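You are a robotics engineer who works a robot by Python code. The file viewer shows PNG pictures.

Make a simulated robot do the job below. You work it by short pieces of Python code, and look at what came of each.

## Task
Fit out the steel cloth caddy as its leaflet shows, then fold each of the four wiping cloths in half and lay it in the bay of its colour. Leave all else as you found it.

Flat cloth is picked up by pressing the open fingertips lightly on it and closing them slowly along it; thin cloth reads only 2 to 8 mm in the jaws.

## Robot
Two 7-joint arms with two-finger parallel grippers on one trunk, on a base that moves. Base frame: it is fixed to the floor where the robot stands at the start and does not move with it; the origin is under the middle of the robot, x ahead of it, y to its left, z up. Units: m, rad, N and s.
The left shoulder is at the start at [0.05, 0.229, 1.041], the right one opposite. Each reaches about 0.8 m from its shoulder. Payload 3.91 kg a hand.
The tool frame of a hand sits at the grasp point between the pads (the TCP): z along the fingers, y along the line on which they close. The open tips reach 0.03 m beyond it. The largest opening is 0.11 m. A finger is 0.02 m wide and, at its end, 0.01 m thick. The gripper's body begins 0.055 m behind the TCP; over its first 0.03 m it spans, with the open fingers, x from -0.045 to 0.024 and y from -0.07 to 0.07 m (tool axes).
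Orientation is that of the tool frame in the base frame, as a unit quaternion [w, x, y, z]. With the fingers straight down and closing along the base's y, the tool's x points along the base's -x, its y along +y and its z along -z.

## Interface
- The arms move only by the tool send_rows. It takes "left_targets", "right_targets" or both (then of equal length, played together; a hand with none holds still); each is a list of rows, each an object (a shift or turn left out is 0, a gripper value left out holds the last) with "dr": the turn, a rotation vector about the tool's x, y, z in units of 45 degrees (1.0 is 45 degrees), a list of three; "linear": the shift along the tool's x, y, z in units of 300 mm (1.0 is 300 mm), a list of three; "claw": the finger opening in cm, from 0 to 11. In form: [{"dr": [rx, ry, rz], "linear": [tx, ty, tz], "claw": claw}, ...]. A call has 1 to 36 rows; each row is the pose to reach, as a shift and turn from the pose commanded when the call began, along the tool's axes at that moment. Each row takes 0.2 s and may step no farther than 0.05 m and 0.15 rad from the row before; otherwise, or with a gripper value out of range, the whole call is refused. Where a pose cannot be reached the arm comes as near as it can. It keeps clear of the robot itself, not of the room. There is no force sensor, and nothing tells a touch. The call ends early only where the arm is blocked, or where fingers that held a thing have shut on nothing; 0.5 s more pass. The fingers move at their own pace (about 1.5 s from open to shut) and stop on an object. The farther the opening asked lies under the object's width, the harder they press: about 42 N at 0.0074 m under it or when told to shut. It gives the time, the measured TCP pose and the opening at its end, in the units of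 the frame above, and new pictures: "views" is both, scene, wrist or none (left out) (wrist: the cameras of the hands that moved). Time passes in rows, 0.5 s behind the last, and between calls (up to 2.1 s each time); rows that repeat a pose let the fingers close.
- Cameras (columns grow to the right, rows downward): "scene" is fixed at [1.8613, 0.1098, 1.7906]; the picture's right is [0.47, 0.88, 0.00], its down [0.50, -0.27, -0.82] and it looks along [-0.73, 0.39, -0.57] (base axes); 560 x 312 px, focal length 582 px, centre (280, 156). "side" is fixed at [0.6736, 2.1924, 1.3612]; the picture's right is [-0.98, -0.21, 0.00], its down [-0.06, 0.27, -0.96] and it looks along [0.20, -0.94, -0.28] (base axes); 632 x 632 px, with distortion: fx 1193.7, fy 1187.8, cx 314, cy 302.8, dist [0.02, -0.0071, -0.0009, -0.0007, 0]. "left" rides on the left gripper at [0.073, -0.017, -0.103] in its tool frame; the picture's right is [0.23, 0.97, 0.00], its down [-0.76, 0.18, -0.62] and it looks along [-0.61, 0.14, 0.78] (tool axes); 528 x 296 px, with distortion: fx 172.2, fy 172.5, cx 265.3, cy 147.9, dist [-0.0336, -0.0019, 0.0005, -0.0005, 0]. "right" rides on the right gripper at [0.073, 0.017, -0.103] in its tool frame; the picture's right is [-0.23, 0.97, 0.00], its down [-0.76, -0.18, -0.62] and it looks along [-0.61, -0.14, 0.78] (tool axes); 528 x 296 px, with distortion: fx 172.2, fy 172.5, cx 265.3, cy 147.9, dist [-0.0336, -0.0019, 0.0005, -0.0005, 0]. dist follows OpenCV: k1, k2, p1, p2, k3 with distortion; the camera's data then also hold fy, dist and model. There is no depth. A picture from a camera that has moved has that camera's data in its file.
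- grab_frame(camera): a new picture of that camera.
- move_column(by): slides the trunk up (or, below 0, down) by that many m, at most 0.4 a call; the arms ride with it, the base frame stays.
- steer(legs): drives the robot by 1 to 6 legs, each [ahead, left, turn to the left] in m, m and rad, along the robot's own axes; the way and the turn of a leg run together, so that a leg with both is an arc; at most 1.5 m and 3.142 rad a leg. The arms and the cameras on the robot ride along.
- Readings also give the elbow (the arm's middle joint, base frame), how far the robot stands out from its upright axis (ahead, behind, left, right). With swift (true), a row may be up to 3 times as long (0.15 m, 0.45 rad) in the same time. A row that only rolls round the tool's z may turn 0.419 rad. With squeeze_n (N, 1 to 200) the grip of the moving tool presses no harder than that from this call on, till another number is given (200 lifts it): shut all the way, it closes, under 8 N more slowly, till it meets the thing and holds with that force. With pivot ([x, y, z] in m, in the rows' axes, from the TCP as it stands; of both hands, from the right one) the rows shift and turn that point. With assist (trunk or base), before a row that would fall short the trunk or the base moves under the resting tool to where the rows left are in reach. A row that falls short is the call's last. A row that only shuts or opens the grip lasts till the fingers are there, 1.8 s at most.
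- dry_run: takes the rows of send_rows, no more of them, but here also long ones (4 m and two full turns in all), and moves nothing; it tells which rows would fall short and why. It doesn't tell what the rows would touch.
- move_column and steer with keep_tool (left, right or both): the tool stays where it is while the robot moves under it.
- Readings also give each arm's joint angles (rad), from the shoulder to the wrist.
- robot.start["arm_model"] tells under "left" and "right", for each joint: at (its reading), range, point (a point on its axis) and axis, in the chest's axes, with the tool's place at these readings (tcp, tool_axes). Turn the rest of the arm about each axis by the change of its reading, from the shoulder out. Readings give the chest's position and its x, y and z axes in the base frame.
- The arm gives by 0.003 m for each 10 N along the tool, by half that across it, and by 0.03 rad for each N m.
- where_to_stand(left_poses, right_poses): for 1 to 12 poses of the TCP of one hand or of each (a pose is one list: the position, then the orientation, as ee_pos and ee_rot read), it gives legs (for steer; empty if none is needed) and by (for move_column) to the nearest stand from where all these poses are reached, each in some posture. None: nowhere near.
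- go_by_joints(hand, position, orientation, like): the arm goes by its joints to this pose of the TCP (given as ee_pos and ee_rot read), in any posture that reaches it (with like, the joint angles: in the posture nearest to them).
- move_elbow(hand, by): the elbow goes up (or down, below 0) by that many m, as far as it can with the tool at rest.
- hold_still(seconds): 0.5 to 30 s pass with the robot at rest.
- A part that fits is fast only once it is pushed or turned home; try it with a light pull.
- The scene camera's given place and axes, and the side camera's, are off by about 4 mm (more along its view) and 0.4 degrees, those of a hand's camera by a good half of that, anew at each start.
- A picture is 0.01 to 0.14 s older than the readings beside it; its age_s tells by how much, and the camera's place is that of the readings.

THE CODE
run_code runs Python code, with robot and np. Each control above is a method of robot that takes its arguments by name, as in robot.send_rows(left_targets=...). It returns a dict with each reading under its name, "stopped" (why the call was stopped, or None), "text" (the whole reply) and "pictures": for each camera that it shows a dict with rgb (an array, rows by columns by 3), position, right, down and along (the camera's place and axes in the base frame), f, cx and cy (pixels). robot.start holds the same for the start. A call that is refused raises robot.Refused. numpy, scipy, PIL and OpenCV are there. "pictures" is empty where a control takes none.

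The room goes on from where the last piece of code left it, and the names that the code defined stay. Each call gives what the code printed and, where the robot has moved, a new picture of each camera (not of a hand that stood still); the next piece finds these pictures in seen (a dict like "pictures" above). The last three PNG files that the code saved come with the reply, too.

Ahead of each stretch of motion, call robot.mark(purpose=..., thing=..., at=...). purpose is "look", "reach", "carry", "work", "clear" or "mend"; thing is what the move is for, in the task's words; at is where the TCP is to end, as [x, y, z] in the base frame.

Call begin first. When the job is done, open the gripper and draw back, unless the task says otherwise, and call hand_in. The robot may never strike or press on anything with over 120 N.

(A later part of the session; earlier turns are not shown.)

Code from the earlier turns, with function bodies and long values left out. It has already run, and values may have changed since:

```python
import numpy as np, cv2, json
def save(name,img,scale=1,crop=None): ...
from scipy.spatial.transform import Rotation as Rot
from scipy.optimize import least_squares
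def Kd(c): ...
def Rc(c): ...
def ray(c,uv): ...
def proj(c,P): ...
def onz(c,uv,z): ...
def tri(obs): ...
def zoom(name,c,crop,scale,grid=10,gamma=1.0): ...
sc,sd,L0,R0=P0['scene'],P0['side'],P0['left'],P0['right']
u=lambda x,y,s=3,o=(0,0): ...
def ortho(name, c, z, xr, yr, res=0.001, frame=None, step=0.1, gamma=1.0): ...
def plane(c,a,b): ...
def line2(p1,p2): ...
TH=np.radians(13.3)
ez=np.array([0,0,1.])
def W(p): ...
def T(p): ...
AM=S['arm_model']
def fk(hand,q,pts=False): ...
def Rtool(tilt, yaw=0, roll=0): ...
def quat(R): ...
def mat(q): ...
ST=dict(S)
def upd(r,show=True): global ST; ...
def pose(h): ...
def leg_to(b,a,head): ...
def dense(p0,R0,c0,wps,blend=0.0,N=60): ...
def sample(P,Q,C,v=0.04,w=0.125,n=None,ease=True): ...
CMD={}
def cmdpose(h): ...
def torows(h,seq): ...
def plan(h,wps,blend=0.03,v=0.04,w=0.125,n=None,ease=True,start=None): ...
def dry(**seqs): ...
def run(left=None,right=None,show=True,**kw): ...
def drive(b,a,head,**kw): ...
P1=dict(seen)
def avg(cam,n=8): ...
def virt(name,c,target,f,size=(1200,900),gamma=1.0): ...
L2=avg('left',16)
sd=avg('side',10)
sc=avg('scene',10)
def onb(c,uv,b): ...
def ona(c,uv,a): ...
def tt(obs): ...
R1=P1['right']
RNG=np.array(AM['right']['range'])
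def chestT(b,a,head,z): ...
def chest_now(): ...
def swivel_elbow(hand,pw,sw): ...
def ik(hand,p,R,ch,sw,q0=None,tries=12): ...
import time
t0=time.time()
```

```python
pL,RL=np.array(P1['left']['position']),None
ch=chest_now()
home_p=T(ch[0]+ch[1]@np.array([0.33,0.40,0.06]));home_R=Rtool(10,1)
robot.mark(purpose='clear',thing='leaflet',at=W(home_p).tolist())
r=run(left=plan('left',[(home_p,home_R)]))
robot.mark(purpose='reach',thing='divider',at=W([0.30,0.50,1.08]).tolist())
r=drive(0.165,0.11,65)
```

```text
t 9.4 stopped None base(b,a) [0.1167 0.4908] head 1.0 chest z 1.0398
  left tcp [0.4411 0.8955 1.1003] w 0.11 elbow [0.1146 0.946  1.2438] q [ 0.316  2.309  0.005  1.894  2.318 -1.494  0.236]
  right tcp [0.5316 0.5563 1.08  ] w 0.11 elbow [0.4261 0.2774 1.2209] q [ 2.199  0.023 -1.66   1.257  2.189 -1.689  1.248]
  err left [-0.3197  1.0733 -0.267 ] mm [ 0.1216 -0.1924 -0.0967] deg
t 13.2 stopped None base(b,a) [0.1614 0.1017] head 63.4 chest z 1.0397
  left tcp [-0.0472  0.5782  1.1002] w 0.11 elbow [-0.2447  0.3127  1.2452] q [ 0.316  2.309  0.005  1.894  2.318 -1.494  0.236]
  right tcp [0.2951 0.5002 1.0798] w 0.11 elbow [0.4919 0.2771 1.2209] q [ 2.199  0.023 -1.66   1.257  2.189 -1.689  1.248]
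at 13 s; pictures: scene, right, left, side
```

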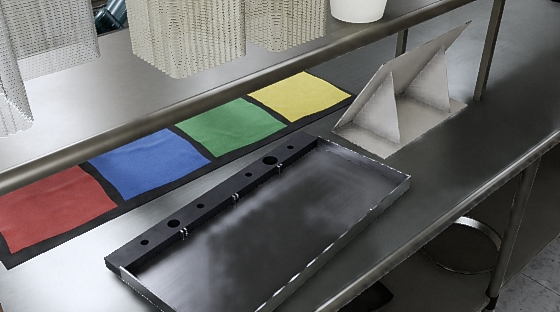

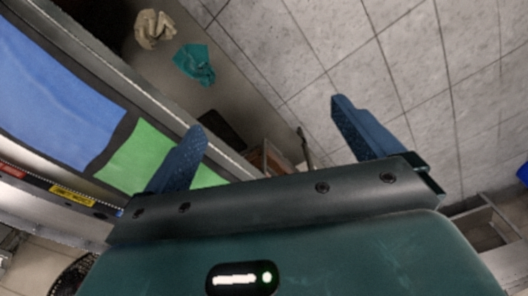

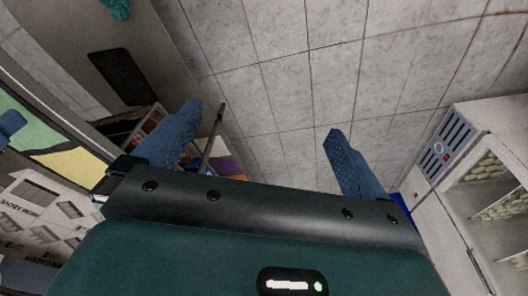

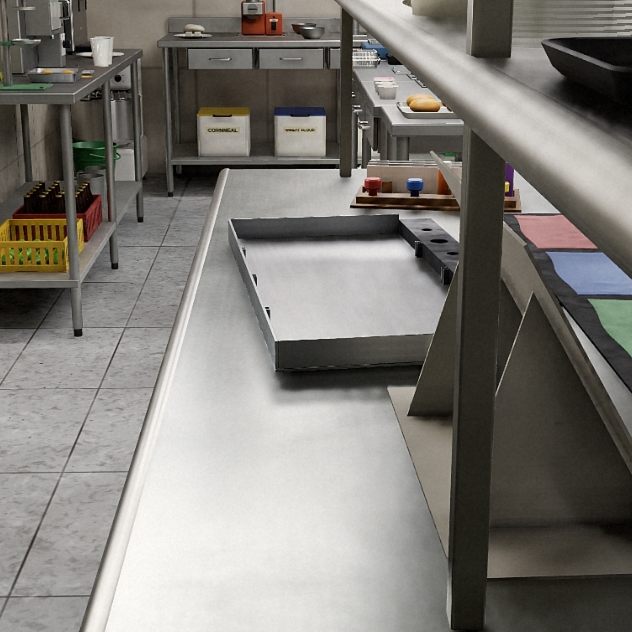

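```python
def bodypts(hand,q,ch):
    p,R,o=fk(hand,q,True);f=lambda x:T(ch[0]+ch[1]@x)
    return dict(el=f(o[3][0]),wr=f(o[5][0]),tcp=f(p),tip=f(p+0.03*R[:,2]),cam=f(p+R@[0.073,0.017,-0.103]))
ch=chest_now();q0=np.array(ST['right_joint angles'])
pT,RTg=W([0.60,0.55,1.06]),Rtool(40,35,180)
sols,el,D=ik('right',pT,RTg,ch,95,tries=20);print(el,D,sols)
qA=[s for s in sols if s[5]>0 and s[1]<1.5][0]
for s in np.linspace(0,1,11):
    b=bodypts('right',q0+s*(qA-q0),ch);print(round(s,1),{k:v.round(2).tolist() for k,v in b.items()})
```

```text
[0.6296 0.2166 1.1405] 0.47745087652211976 [array([ 1.9418,  0.5223, -1.5833,  1.4805,  1.1807, -1.6661, -1.7657]), array([ 1.9418,  0.5225, -1.5833,  1.4804, -1.9611,  1.666 ,  1.3755])]
0.0 {'el': [0.49, 0.28, 1.22], 'wr': [0.3, 0.5, 1.27], 'tcp': [0.29, 0.5, 1.08], 'tip': [0.29, 0.5, 1.05], 'cam': [0.25, 0.44, 1.18]}
0.1 {'el': [0.51, 0.27, 1.21], 'wr': [0.32, 0.5, 1.27], 'tcp': [0.32, 0.59, 1.1], 'tip': [0.32, 0.61, 1.08], 'cam': [0.27, 0.49, 1.16]}
0.2 {'el': [0.52, 0.27, 1.21], 'wr': [0.34, 0.5, 1.26], 'tcp': [0.34, 0.66, 1.16], 'tip': [0.34, 0.69, 1.15], 'cam': [0.3, 0.54, 1.16]}
0.3 {'el': [0.54, 0.27, 1.2], 'wr': [0.36, 0.5, 1.26], 'tcp': [0.34, 0.69, 1.23], 'tip': [0.34, 0.72, 1.23], 'cam': [0.33, 0.58, 1.18]}
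0.4 {'el': [0.55, 0.26, 1.19], 'wr': [0.38, 0.5, 1.25], 'tcp': [0.32, 0.68, 1.28], 'tip': [0.31, 0.71, 1.28], 'cam': [0.35, 0.59, 1.19]}
0.5 {'el': [0.57, 0.26, 1.18], 'wr': [0.4, 0.5, 1.25], 'tcp': [0.29, 0.65, 1.28], 'tip': [0.27, 0.67, 1.29], 'cam': [0.36, 0.59, 1.19]}
0.6 {'el': [0.58, 0.25, 1.18], 'wr': [0.42, 0.5, 1.24], 'tcp': [0.28, 0.62, 1.23], 'tip': [0.25, 0.64, 1.23], 'cam': [0.39, 0.59, 1.18]}
0.7 {'el': [0.59, 0.24, 1.17], 'wr': [0.44, 0.49, 1.23], 'tcp': [0.3, 0.6, 1.16], 'tip': [0.28, 0.62, 1.15], 'cam': [0.43, 0.59, 1.16]}
0.8 {'el': [0.61, 0.23, 1.16], 'wr': [0.46, 0.49, 1.22], 'tcp': [0.38, 0.59, 1.09], 'tip': [0.37, 0.61, 1.07], 'cam': [0.49, 0.58, 1.15]}
0.9 {'el': [0.62, 0.23, 1.15], 'wr': [0.48, 0.49, 1.21], 'tcp': [0.49, 0.58, 1.05], 'tip': [0.49, 0.6, 1.03], 'cam': [0.55, 0.56, 1.16]}
1.0 {'el': [0.63, 0.22, 1.14], 'wr': [0.5, 0.48, 1.21], 'tcp': [0.6, 0.55, 1.06], 'tip': [0.62, 0.56, 1.04], 'cam': [0.6, 0.53, 1.19]}
at 13 s; pictures: none, as the robot has not moved
```

```python
robot.mark(purpose='reach',thing='divider',at=pT.tolist())
upd(robot.move_column(by=0.06));CMD.clear()
sols,el,D=ik('right',pT,RTg,chest_now(),88,q0=qA);print(el,D,sols)
r=upd(robot.go_by_joints(hand='right',position=pT.tolist(),orientation=[float(x) for x in quat(RTg)],like=sols[0].tolist()));CMD.clear()
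print(r['text'])
```

```text
t 14.5 stopped None base(b,a) [0.1615 0.1015] head 63.4 chest z 1.0995
  left tcp [-0.0473  0.578   1.1595] w 0.11 elbow [-0.2439  0.3116  1.304 ] q [ 0.318  2.311  0.003  1.894  2.318 -1.492  0.236]
  right tcp [0.2954 0.5005 1.139 ] w 0.11 elbow [0.4929 0.2771 1.2802] q [ 2.197  0.024 -1.662  1.258  2.187 -1.689  1.248]
[0.6424 0.2217 1.1472] 0.4599061097481393 [array([ 1.7389,  0.5552, -1.4724,  1.5698, -2.1291,  1.6871,  1.4202])]
t 20.4 stopped None base(b,a) [0.1615 0.1015] head 63.4 chest z 1.0987
  left tcp [-0.0472  0.5779  1.1602] w 0.11 elbow [-0.2436  0.3127  1.304 ] q [ 0.316  2.313  0.005  1.89   2.32  -1.496  0.234]
  right tcp [0.6    0.5501 1.06  ] w 0.11 elbow [0.6423 0.2221 1.144 ] q [ 1.728  0.552 -1.454  1.569 -2.143  1.698  1.412]
t: 20.4
left_ee_pos: [-0.1789, 0.5515, 1.1602]
left_ee_rot: [0.069, -0.616, 0.783, 0.055]
left_gripper_width: 0.11
left_joint angles: [0.316, 2.313, 0.005, 1.89, 2.32, -1.496, 0.234]
left_elbow: [-0.309, 0.2483, 1.304]
right_ee_pos: [0.4574, 0.6734, 1.06]
right_ee_rot: [-0.14, 0.856, 0.386, 0.314]
right_gripper_width: 0.11
right_joint angles: [1.728, 0.552, -1.454, 1.569, -2.143, 1.698, 1.412]
right_elbow: [0.574, 0.3639, 1.144]
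trunk travel left (down, up): [-0.32, 0.183]
robot x, y, heading: [0.1338, 0.1359, 1.339]
stands out: [0.65, 0.3, 0.53, 0.44]
chest position: [0.1355, 0.1386, 1.0987]
chest axes: [[0.2302, 0.9732, 0.0], [-0.9732, 0.2302, 0.0], [0.0, 0.0, 1.0]]
at 20 s; pictures: scene, right, left, side
```

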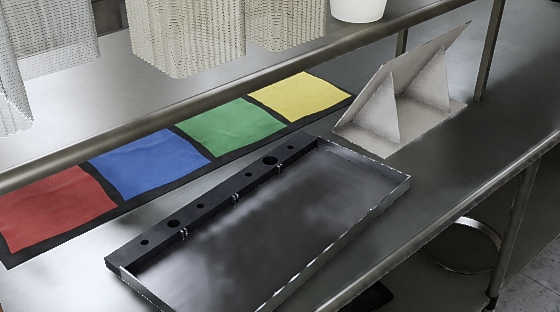

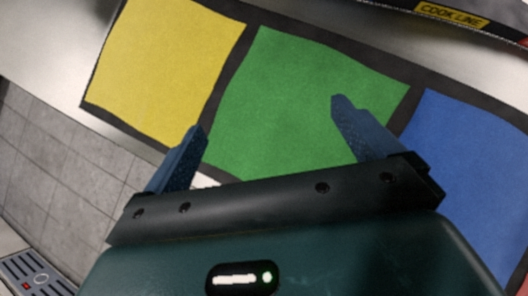

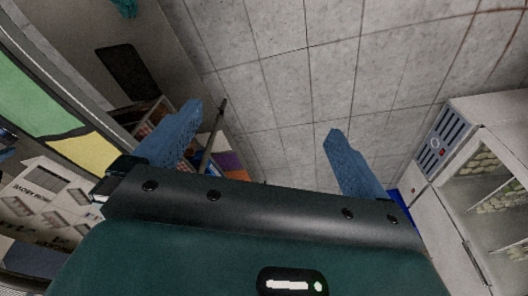

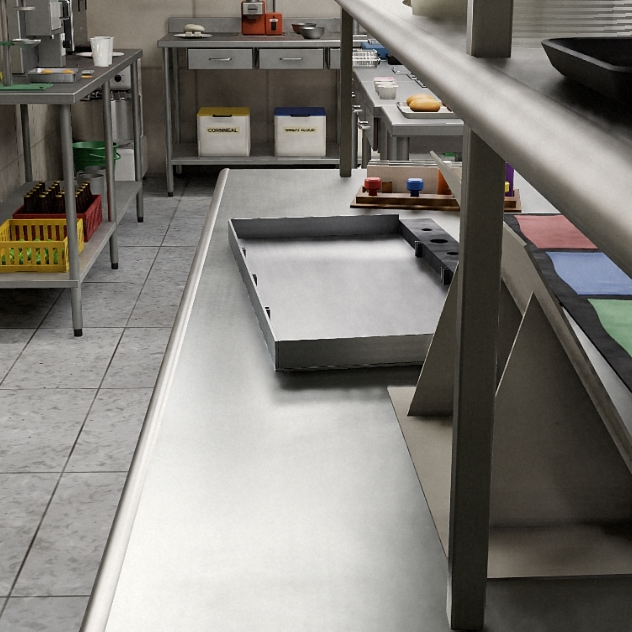

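```python
R2=avg('right',4)
robot.mark(purpose='reach',thing='divider',at=W([0.90,0.33,1.035]).tolist())
s=plan('right',[([0.90,0.33,1.035],Rtool(47,7,180),2.0)])
dry(right=s)
r=run(right=s)
R3=avg('right',8)
zoom('a.png',R3,(0,0,528,296),3,20)
```

```text
{'right': 11} every row is in reach
t 23.0 stopped None base(b,a) [0.1615 0.1015] head 63.4 chest z 1.0994
  left tcp [-0.0472  0.5779  1.1603] w 0.11 elbow [-0.2436  0.3127  1.304 ] q [ 0.316  2.311  0.005  1.892  2.318 -1.494  0.236]
  right tcp [0.8992 0.3291 1.0338] w 0.0202 elbow [0.7002 0.0236 1.1108] q [ 1.648  1.241 -1.468  1.562 -2.334  1.506  1.264]
  err right [-0.7816 -0.9392 -1.2   ] mm [-0.0562  0.07   -0.225 ] deg
at 23 s; pictures: scene, right, side, a.png
```

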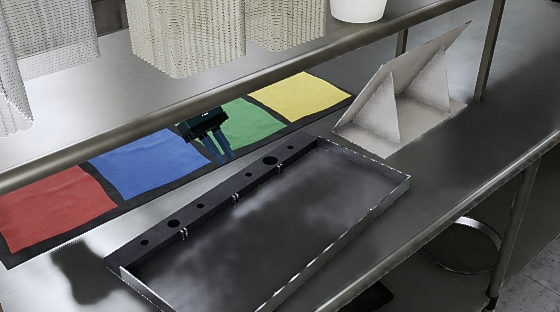

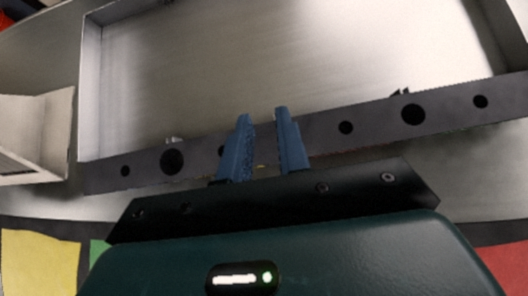

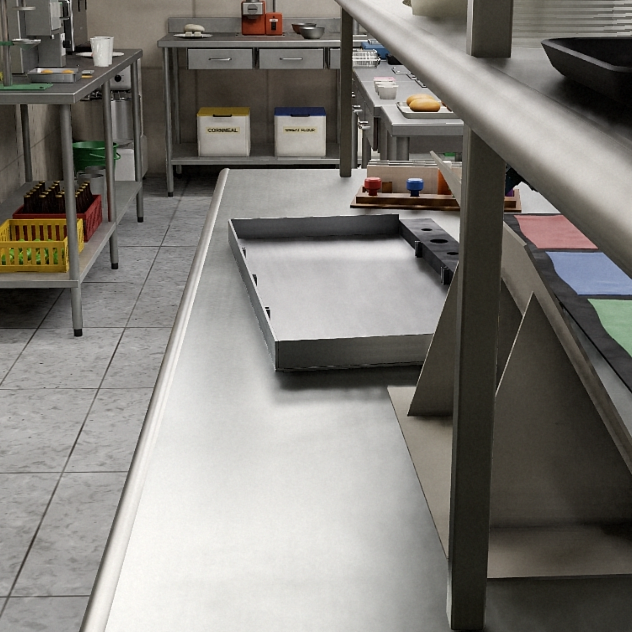

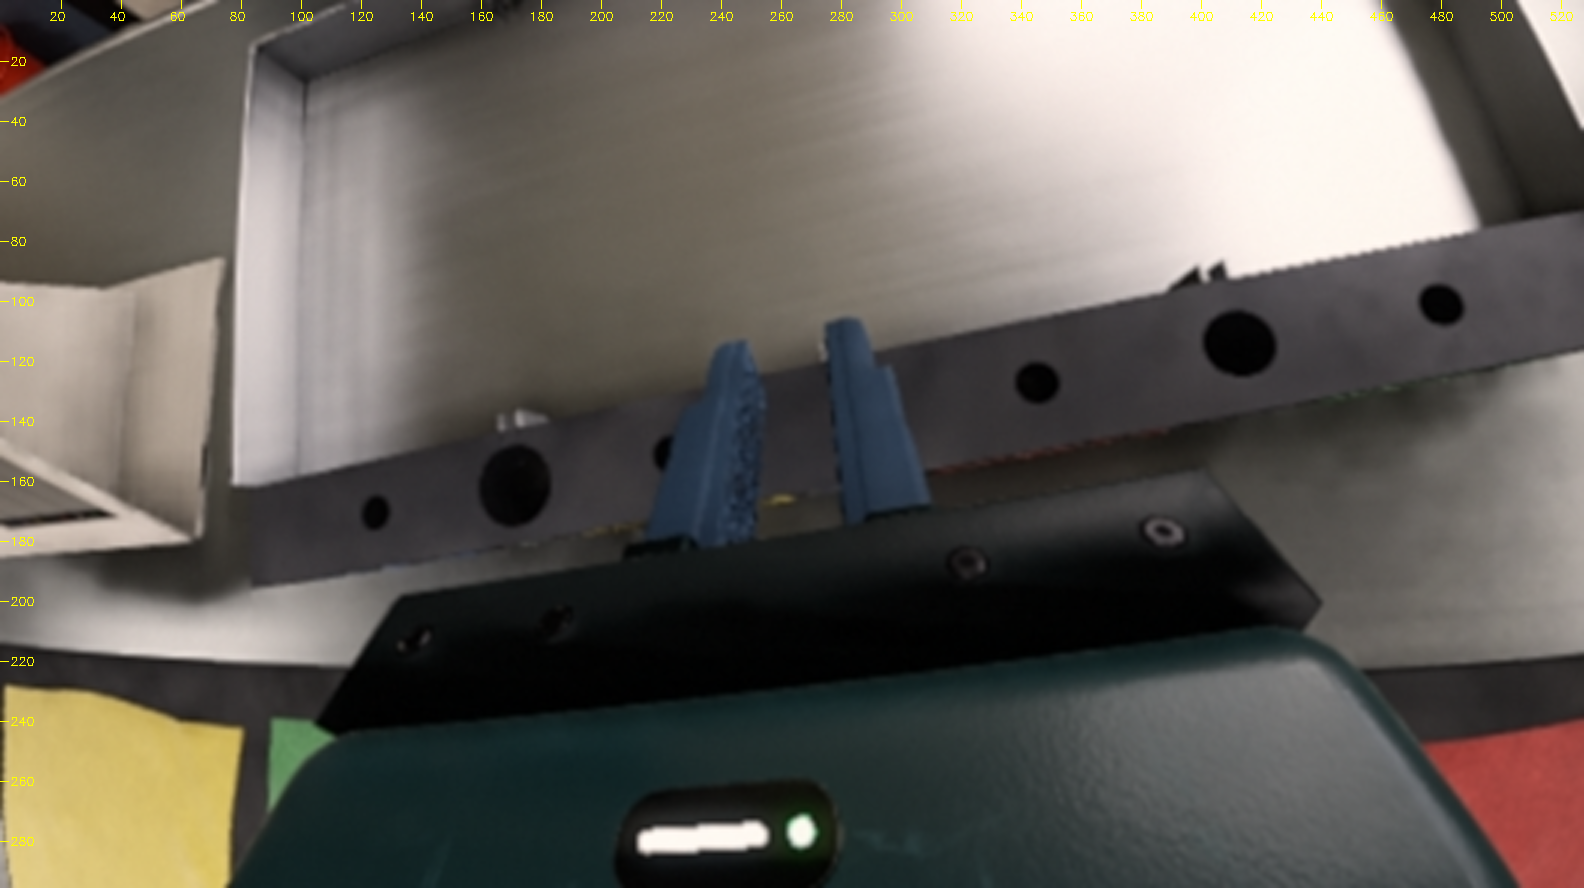

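```python
sc3=avg('scene',8)
def blob(c,uv,rad,thr=None):
    g=c['rgb'].astype(float).mean(2);x,y=int(round(uv[0])),int(round(uv[1]))
    Y,X=np.mgrid[y-rad:y+rad+1,x-rad:x+rad+1];p=g[y-rad:y+rad+1,x-rad:x+rad+1]
    rr=np.hypot(X-uv[0],Y-uv[1]);bg=np.median(p[(rr>rad-1.5)&(rr<=rad)]);lo=np.percentile(p[rr<rad/2],15)
    w=np.clip((bg-p)/(bg-lo),0,1)*(rr<=rad);w=np.clip((w-0.2)/0.6,0,1)
    return np.array([(w*X).sum(),(w*Y).sum()])/w.sum(),w.sum()
hs=[u(433,727),u(520,669),u(601,618),u(745,523),u(810,481),u(871,442)]
hr=[u(1441,304),u(1240,343),u(1037,382),None,u(515,486),u(375,512)]
for i,(a,b) in enumerate(zip(hs,hr)):
    pa,_=blob(sc,a,[6,8,6,5,9,5][i])
    if b is None: print(i,T(onz(sc,pa,0.927)));continue
    pb,ar=blob(R3,b,[11,15,10,0,16,8][i])
    P,e=tt([(sc,pa),(R3,pb)]);d=(W(P)-R3['position'])@R3['along']
    print(i,pa,pb,P,e,'on .927: scene',T(onz(sc,pa,.927)),'hand',T(onz(R3,pb,.927)),'dia',2*np.sqrt(ar/np.pi)*d/172.3)
ortho('a.png',R3,0.927,(0.75,1.25),(-0.05,0.75),0.0005,frame=W,step=0.05)
zoom('b.png',sc3,(130,95,330,260),7,10,0.7)
zoom('c.png',sd,(220,205,470,380),6,10,0.8)
```

```text
0 [144.1321 241.9949] [480.0549 101.2039] [0.9489 0.0759 0.9296] [0.0015, 0.0015] on .927: scene [0.9446 0.0765 0.927 ] hand [0.9506 0.0748 0.927 ] dia 0.016062022964899437
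1 [173.1825 223.125 ] [412.7664 114.1868] [0.938  0.1573 0.9291] [0.0021, 0.0021] on .927: scene [0.9338 0.1573 0.927 ] hand [0.9397 0.1577 0.927 ] dia 0.027718616504403982
2 [199.954  205.4929] [345.3517 127.2313] [0.9268 0.239  0.9293] [0.0029, 0.0029] on .927: scene [0.9223 0.2383 0.927 ] hand [0.929  0.2408 0.927 ] dia 0.01792443845888628
3 [0.9006 0.4    0.927 ]
4 [269.7874 160.3786] [171.1538 161.4559] [0.8951 0.4805 0.9335] [0.0045, 0.0045] on .927: scene [0.8906 0.4805 0.927 ] hand [0.8964 0.4913 0.927 ] dia 0.036423852507821125
5 [289.8645 146.923 ] [124.7624 170.4736] [0.8854 0.558  0.9368] [0.0042, 0.0042] on .927: scene [0.8784 0.562  0.927 ] hand [0.8857 0.5758 0.927 ] dia 0.015049876296759676
at 23 s; pictures: a.png, b.png, c.png
```

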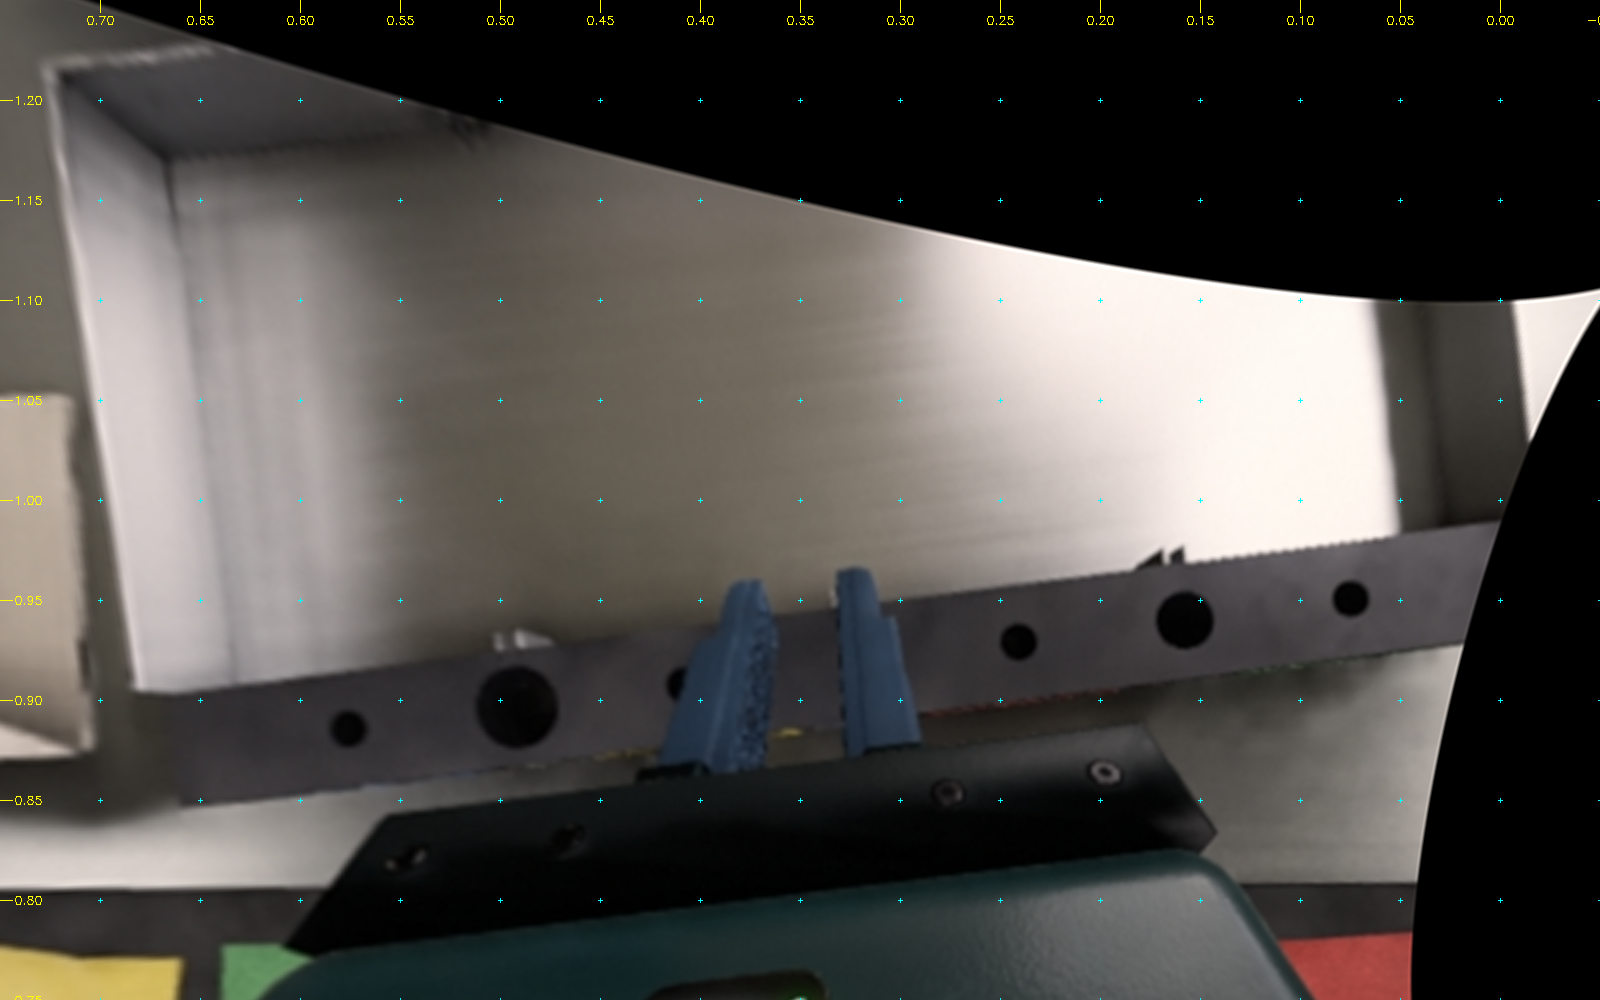

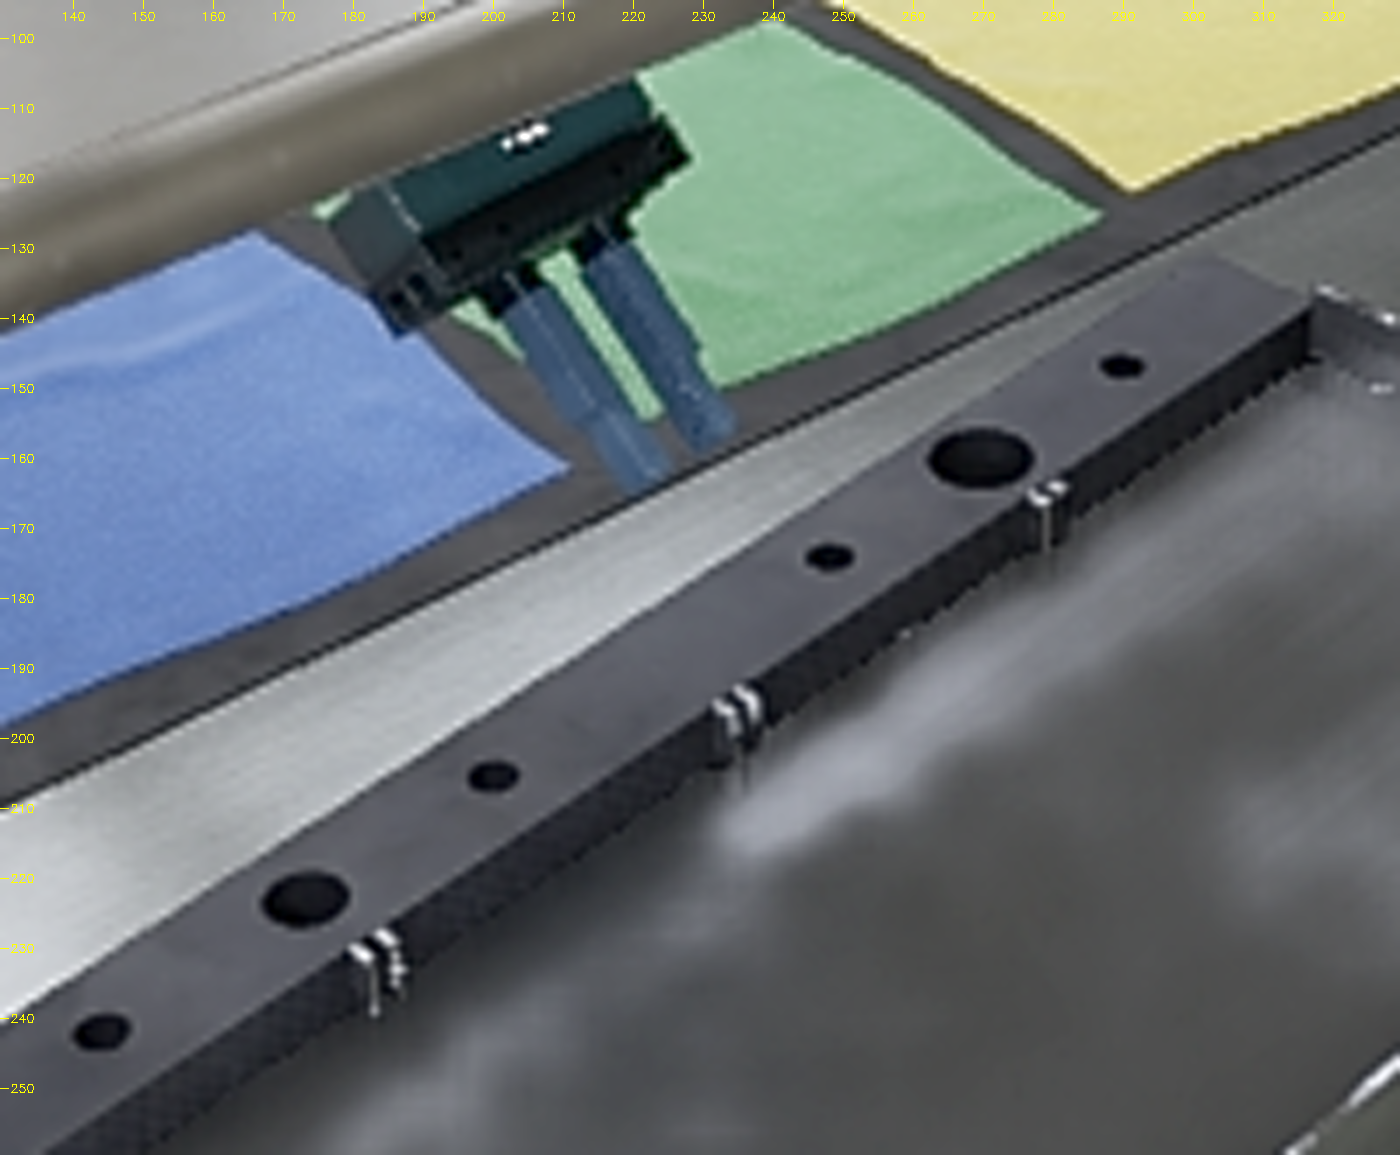

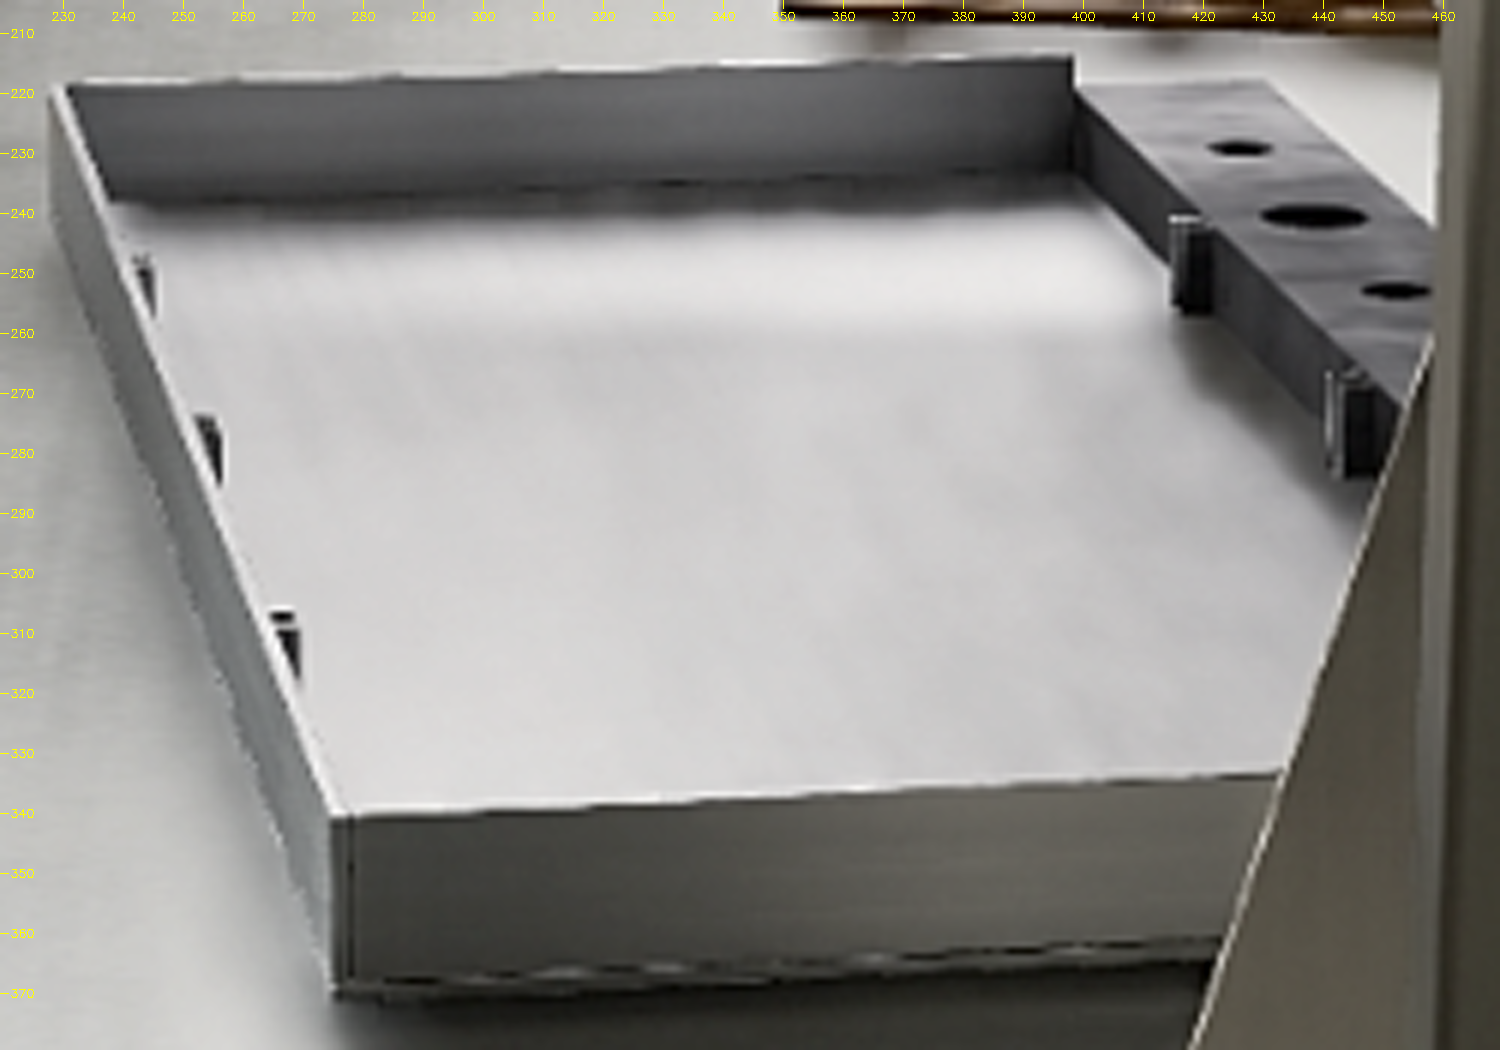

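```python
robot.mark(purpose='reach',thing='divider',at=W([0.90,-0.06,1.05]).tolist())
s=plan('right',[([0.91,-0.06,1.05],Rtool(48,-4,180),1.8)])
dry(right=s)
r=run(right=s)
R4=avg('right',8);sd4=avg('side',4)
zoom('a.png',R4,(0,0,528,296),3,20)
zoom('b.png',sd4,(335,20,560,225),5,20)
```

```text
{'right': 12} every row is in reach
t 25.9 stopped None base(b,a) [0.1615 0.1015] head 63.4 chest z 1.0992
  left tcp [-0.0473  0.5778  1.1604] w 0.11 elbow [-0.2436  0.3127  1.304 ] q [ 0.316  2.311  0.005  1.892  2.32  -1.494  0.234]
  right tcp [ 0.9081 -0.0611  1.0484] w 0.0174 elbow [ 0.5443 -0.2221  1.0689] q [ 1.768  2.227 -1.381  1.859 -2.164  1.323  0.757]
  err right [-1.9106 -1.1457 -1.6   ] mm [0.1569 0.2988 0.0381] deg
at 26 s; pictures: scene, right, side, a.png, b.png
```

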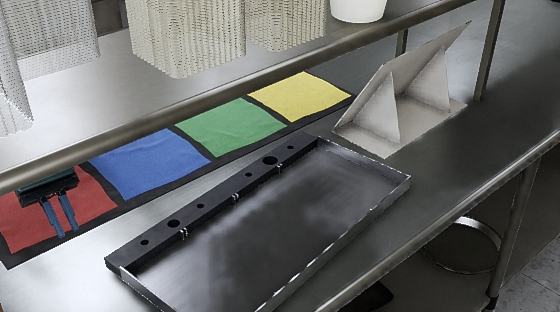

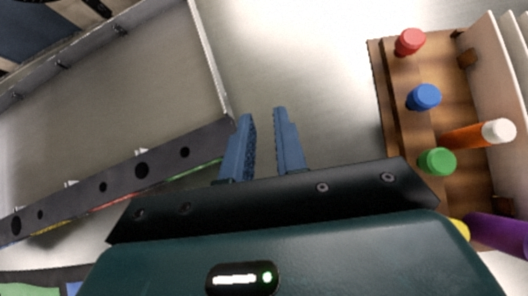

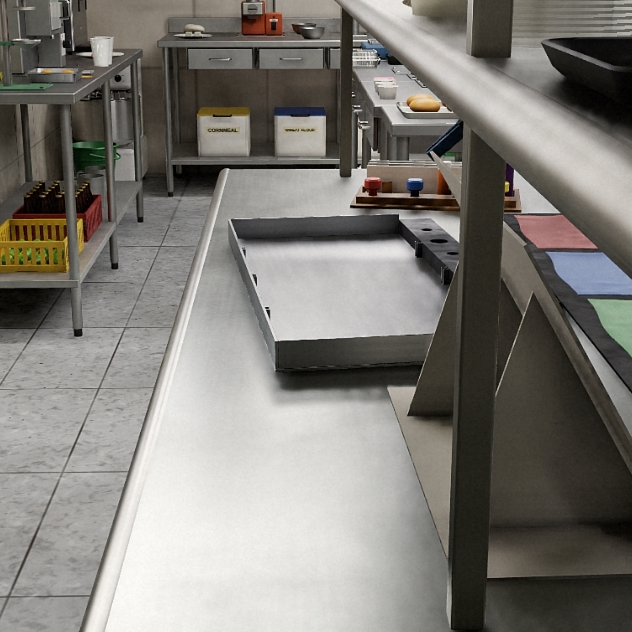

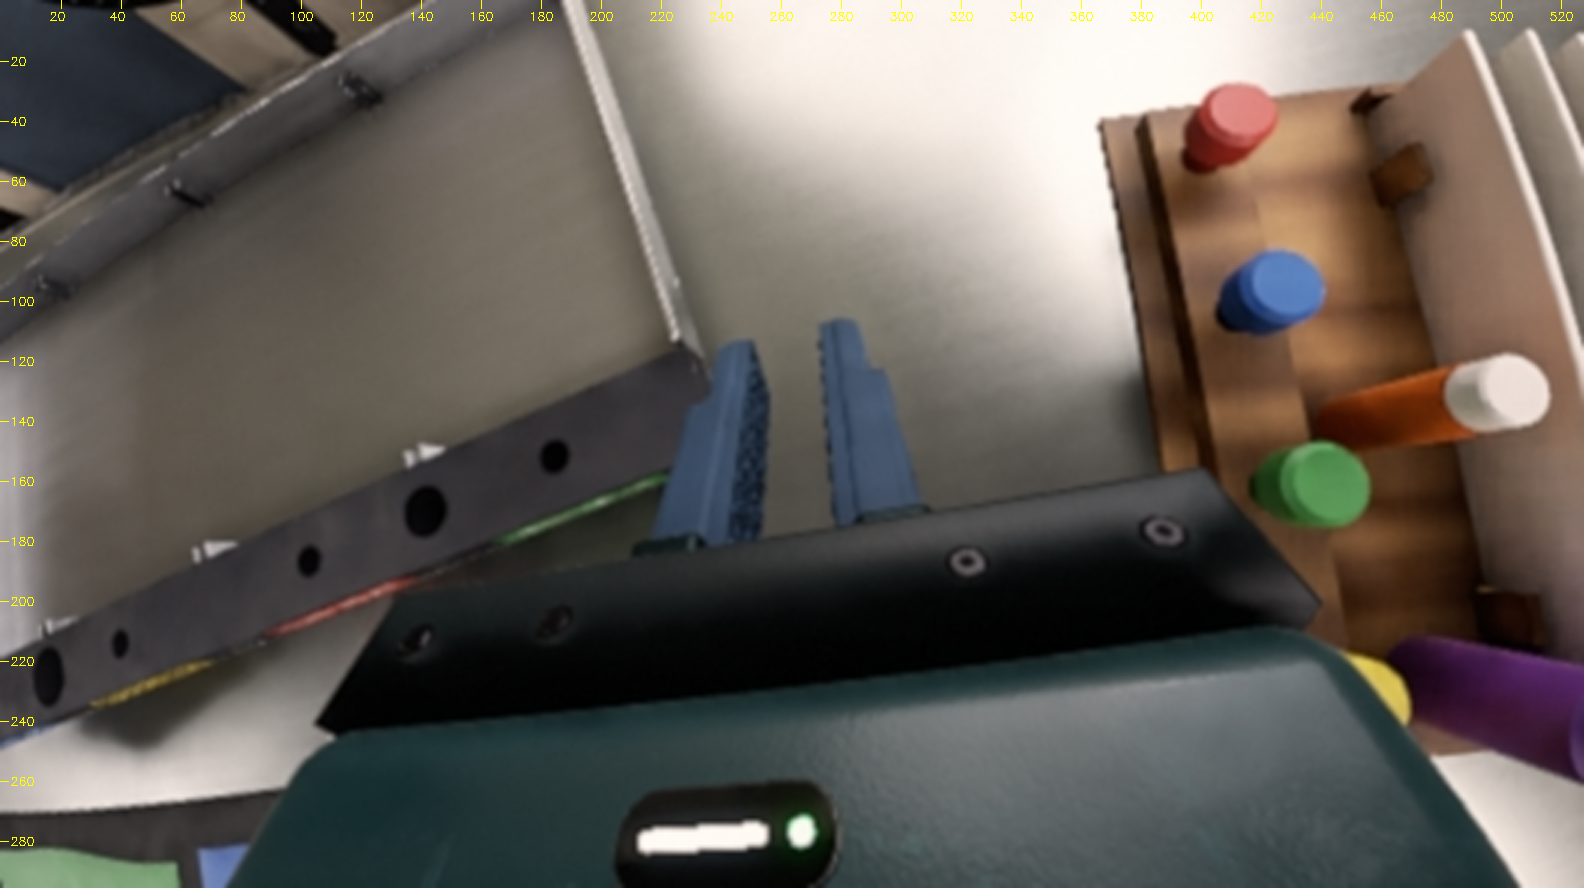

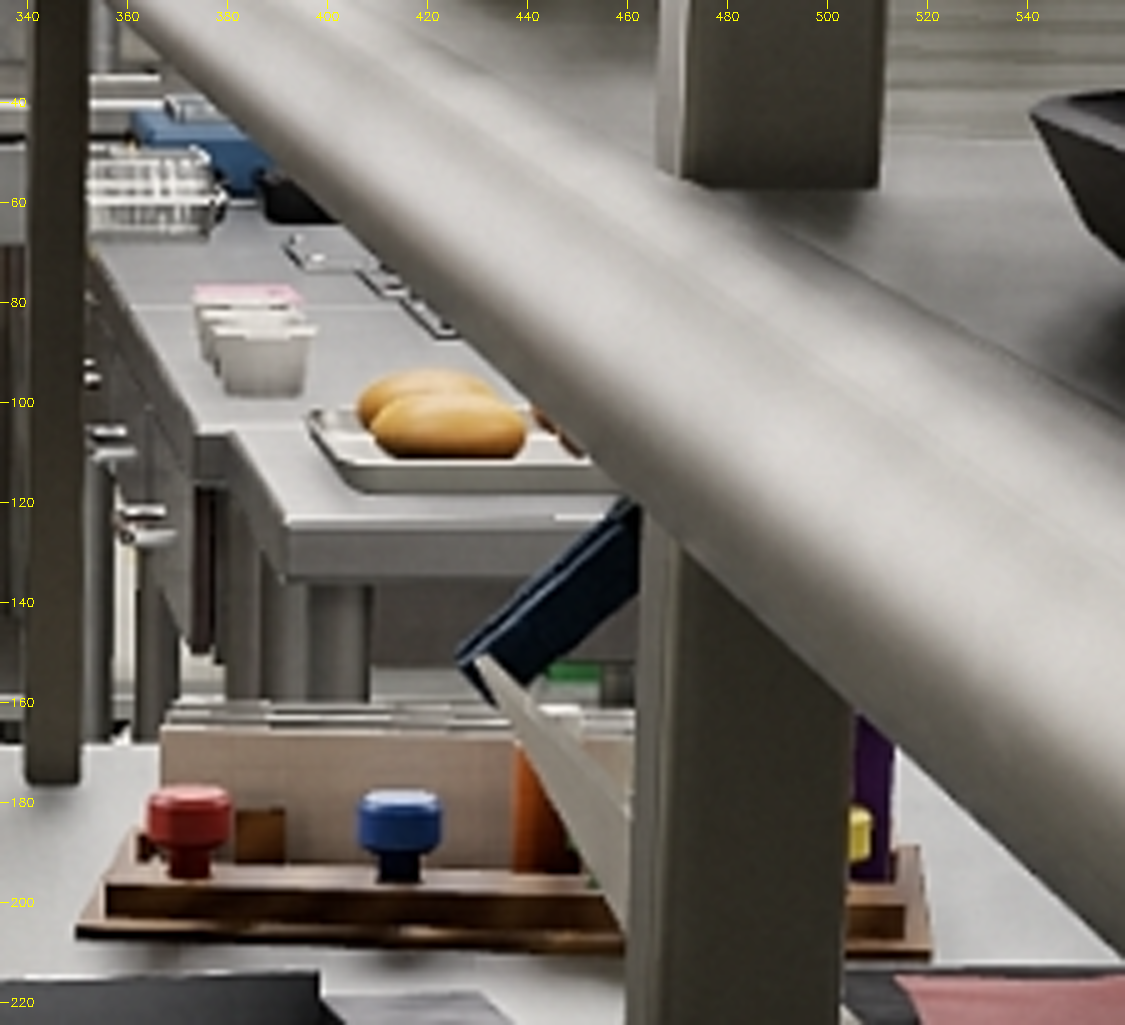

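```python
h4=[u(554,456),u(425,511),u(309,561),u(120,644),u(48,678)]
H4=[blob(R4,p,r_)[0] for p,r_ in zip(h4,[8,12,8,7,13])]
H3=[blob(R3,b,r_)[0] if b else None for b,r_ in zip(hr,[11,15,10,0,16,8])]
HS=[blob(sc,a,r_)[0] for a,r_ in zip(hs,[6,8,6,5,9,5])]
for i in (0,1,2,4): print(i,tt([(R3,H3[i]),(R4,H4[i])]),tt([(sc,HS[i]),(R4,H4[i])]))
print('red',tt([(sd,(372.5,178)),(R4,u(1243,112))]))
print('blue',tt([(sd,(414.7,178.8)),(R4,u(1288,284))]))
print('orange',tt([(sd,(444.5,161.5)),(R4,u(1514,392))]))
print('div far',tt([(sd,(366.5,165)),(R4,u(1468,32))]),tt([(sd,(367.7,162.5)),(R4,u(1529,32))]),tt([(sd,(369,160)),(R4,u(1580,34))]))
print('purple top',tt([(L0,(46,220)),(R1,(0,233))]))
ch=chest_now();q=np.array(ST['right_joint angles'])
for sw in (50,70,90):
    print(sw,ik('right',W([0.87,-0.355,0.97]),Rtool(38,-8,180),ch,sw,q0=q))
```

```text
0 (array([0.9488, 0.0809, 0.933 ]), [0.0002, 0.0002]) (array([0.9489, 0.0771, 0.9332]), [0.0032, 0.0032])
1 (array([0.9384, 0.1616, 0.933 ]), [0.0003, 0.0003]) (array([0.9386, 0.1565, 0.9341]), [0.0029, 0.0029])
2 (array([0.9276, 0.2427, 0.9335]), [0.0002, 0.0002]) (array([0.928 , 0.236 , 0.9352]), [0.0028, 0.0028])
4 (array([0.8962, 0.4862, 0.9335]), [0.0004, 0.0004]) (array([0.8973, 0.4748, 0.9361]), [0.0024, 0.0024])
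red (array([ 1.0043, -0.2606,  0.9568]), [0.0052, 0.0052])
blue (array([ 0.9269, -0.2498,  0.956 ]), [0.0062, 0.0062])
orange (array([ 0.8666, -0.2875,  0.981 ]), [0.0059, 0.0059])
div far (array([ 1.0095, -0.353 ,  0.9664]), [0.0051, 0.0051]) (array([ 1.005 , -0.3818,  0.9662]), [0.0047, 0.0047]) (array([ 1.0006, -0.4096,  0.9667]), [0.0049, 0.0049])
purple top (array([ 0.7348, -0.2419,  1.0047]), [0.002, 0.002])
50 ([array([ 2.0067,  2.4266, -1.237 ,  1.1784, -2.0406,  1.3226, -0.1741])], array([ 0.494 , -0.234 ,  1.0115]), np.float64(0.5293990805443609))
70 ([array([ 1.7682,  2.4765, -1.3779,  1.1784, -1.7745,  1.1372, -0.1054])], array([ 0.4735, -0.251 ,  1.0575]), np.float64(0.5293990805443609))
90 ([array([ 1.53  ,  2.4993, -1.5258,  1.1784, -1.4926,  0.9412, -0.0912])], array([ 0.4654, -0.2558,  1.1097]), np.float64(0.5293990805443609))
at 26 s; pictures: none, as the robot has not moved
```

```python
robot.mark(purpose='reach',thing='divider',at=W([0.87,-0.335,1.04]).tolist())
s=plan('right',[([0.88,-0.27,1.052],Rtool(44,-8,180),1.6),([0.865,-0.338,1.04],Rtool(42,-8.4,180),1.6)])
dry(right=s)
r=run(right=s)
R5=avg('right',8);sd5=avg('side',4)
zoom('a.png',R5,(0,0,528,296),3,20)
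zoom('b.png',sd5,(335,90,560,225),6,10)
```

```text
{'right': 9} every row is in reach
t 28.2 stopped None base(b,a) [0.1615 0.1015] head 63.4 chest z 1.0989
  left tcp [-0.0473  0.5778  1.1603] w 0.11 elbow [-0.2436  0.3127  1.304 ] q [ 0.316  2.313  0.005  1.89   2.32  -1.496  0.234]
  right tcp [ 0.8616 -0.3392  1.0391] w 0.0174 elbow [ 0.4681 -0.2535  1.0628] q [ 1.756  2.489 -1.192  1.297 -1.847  1.265 -0.031]
  err right [-3.4251 -1.2029 -0.9   ] mm [ 0.0059  0.2326 -0.001 ] deg
at 28 s; pictures: scene, right, side, a.png, b.png
```

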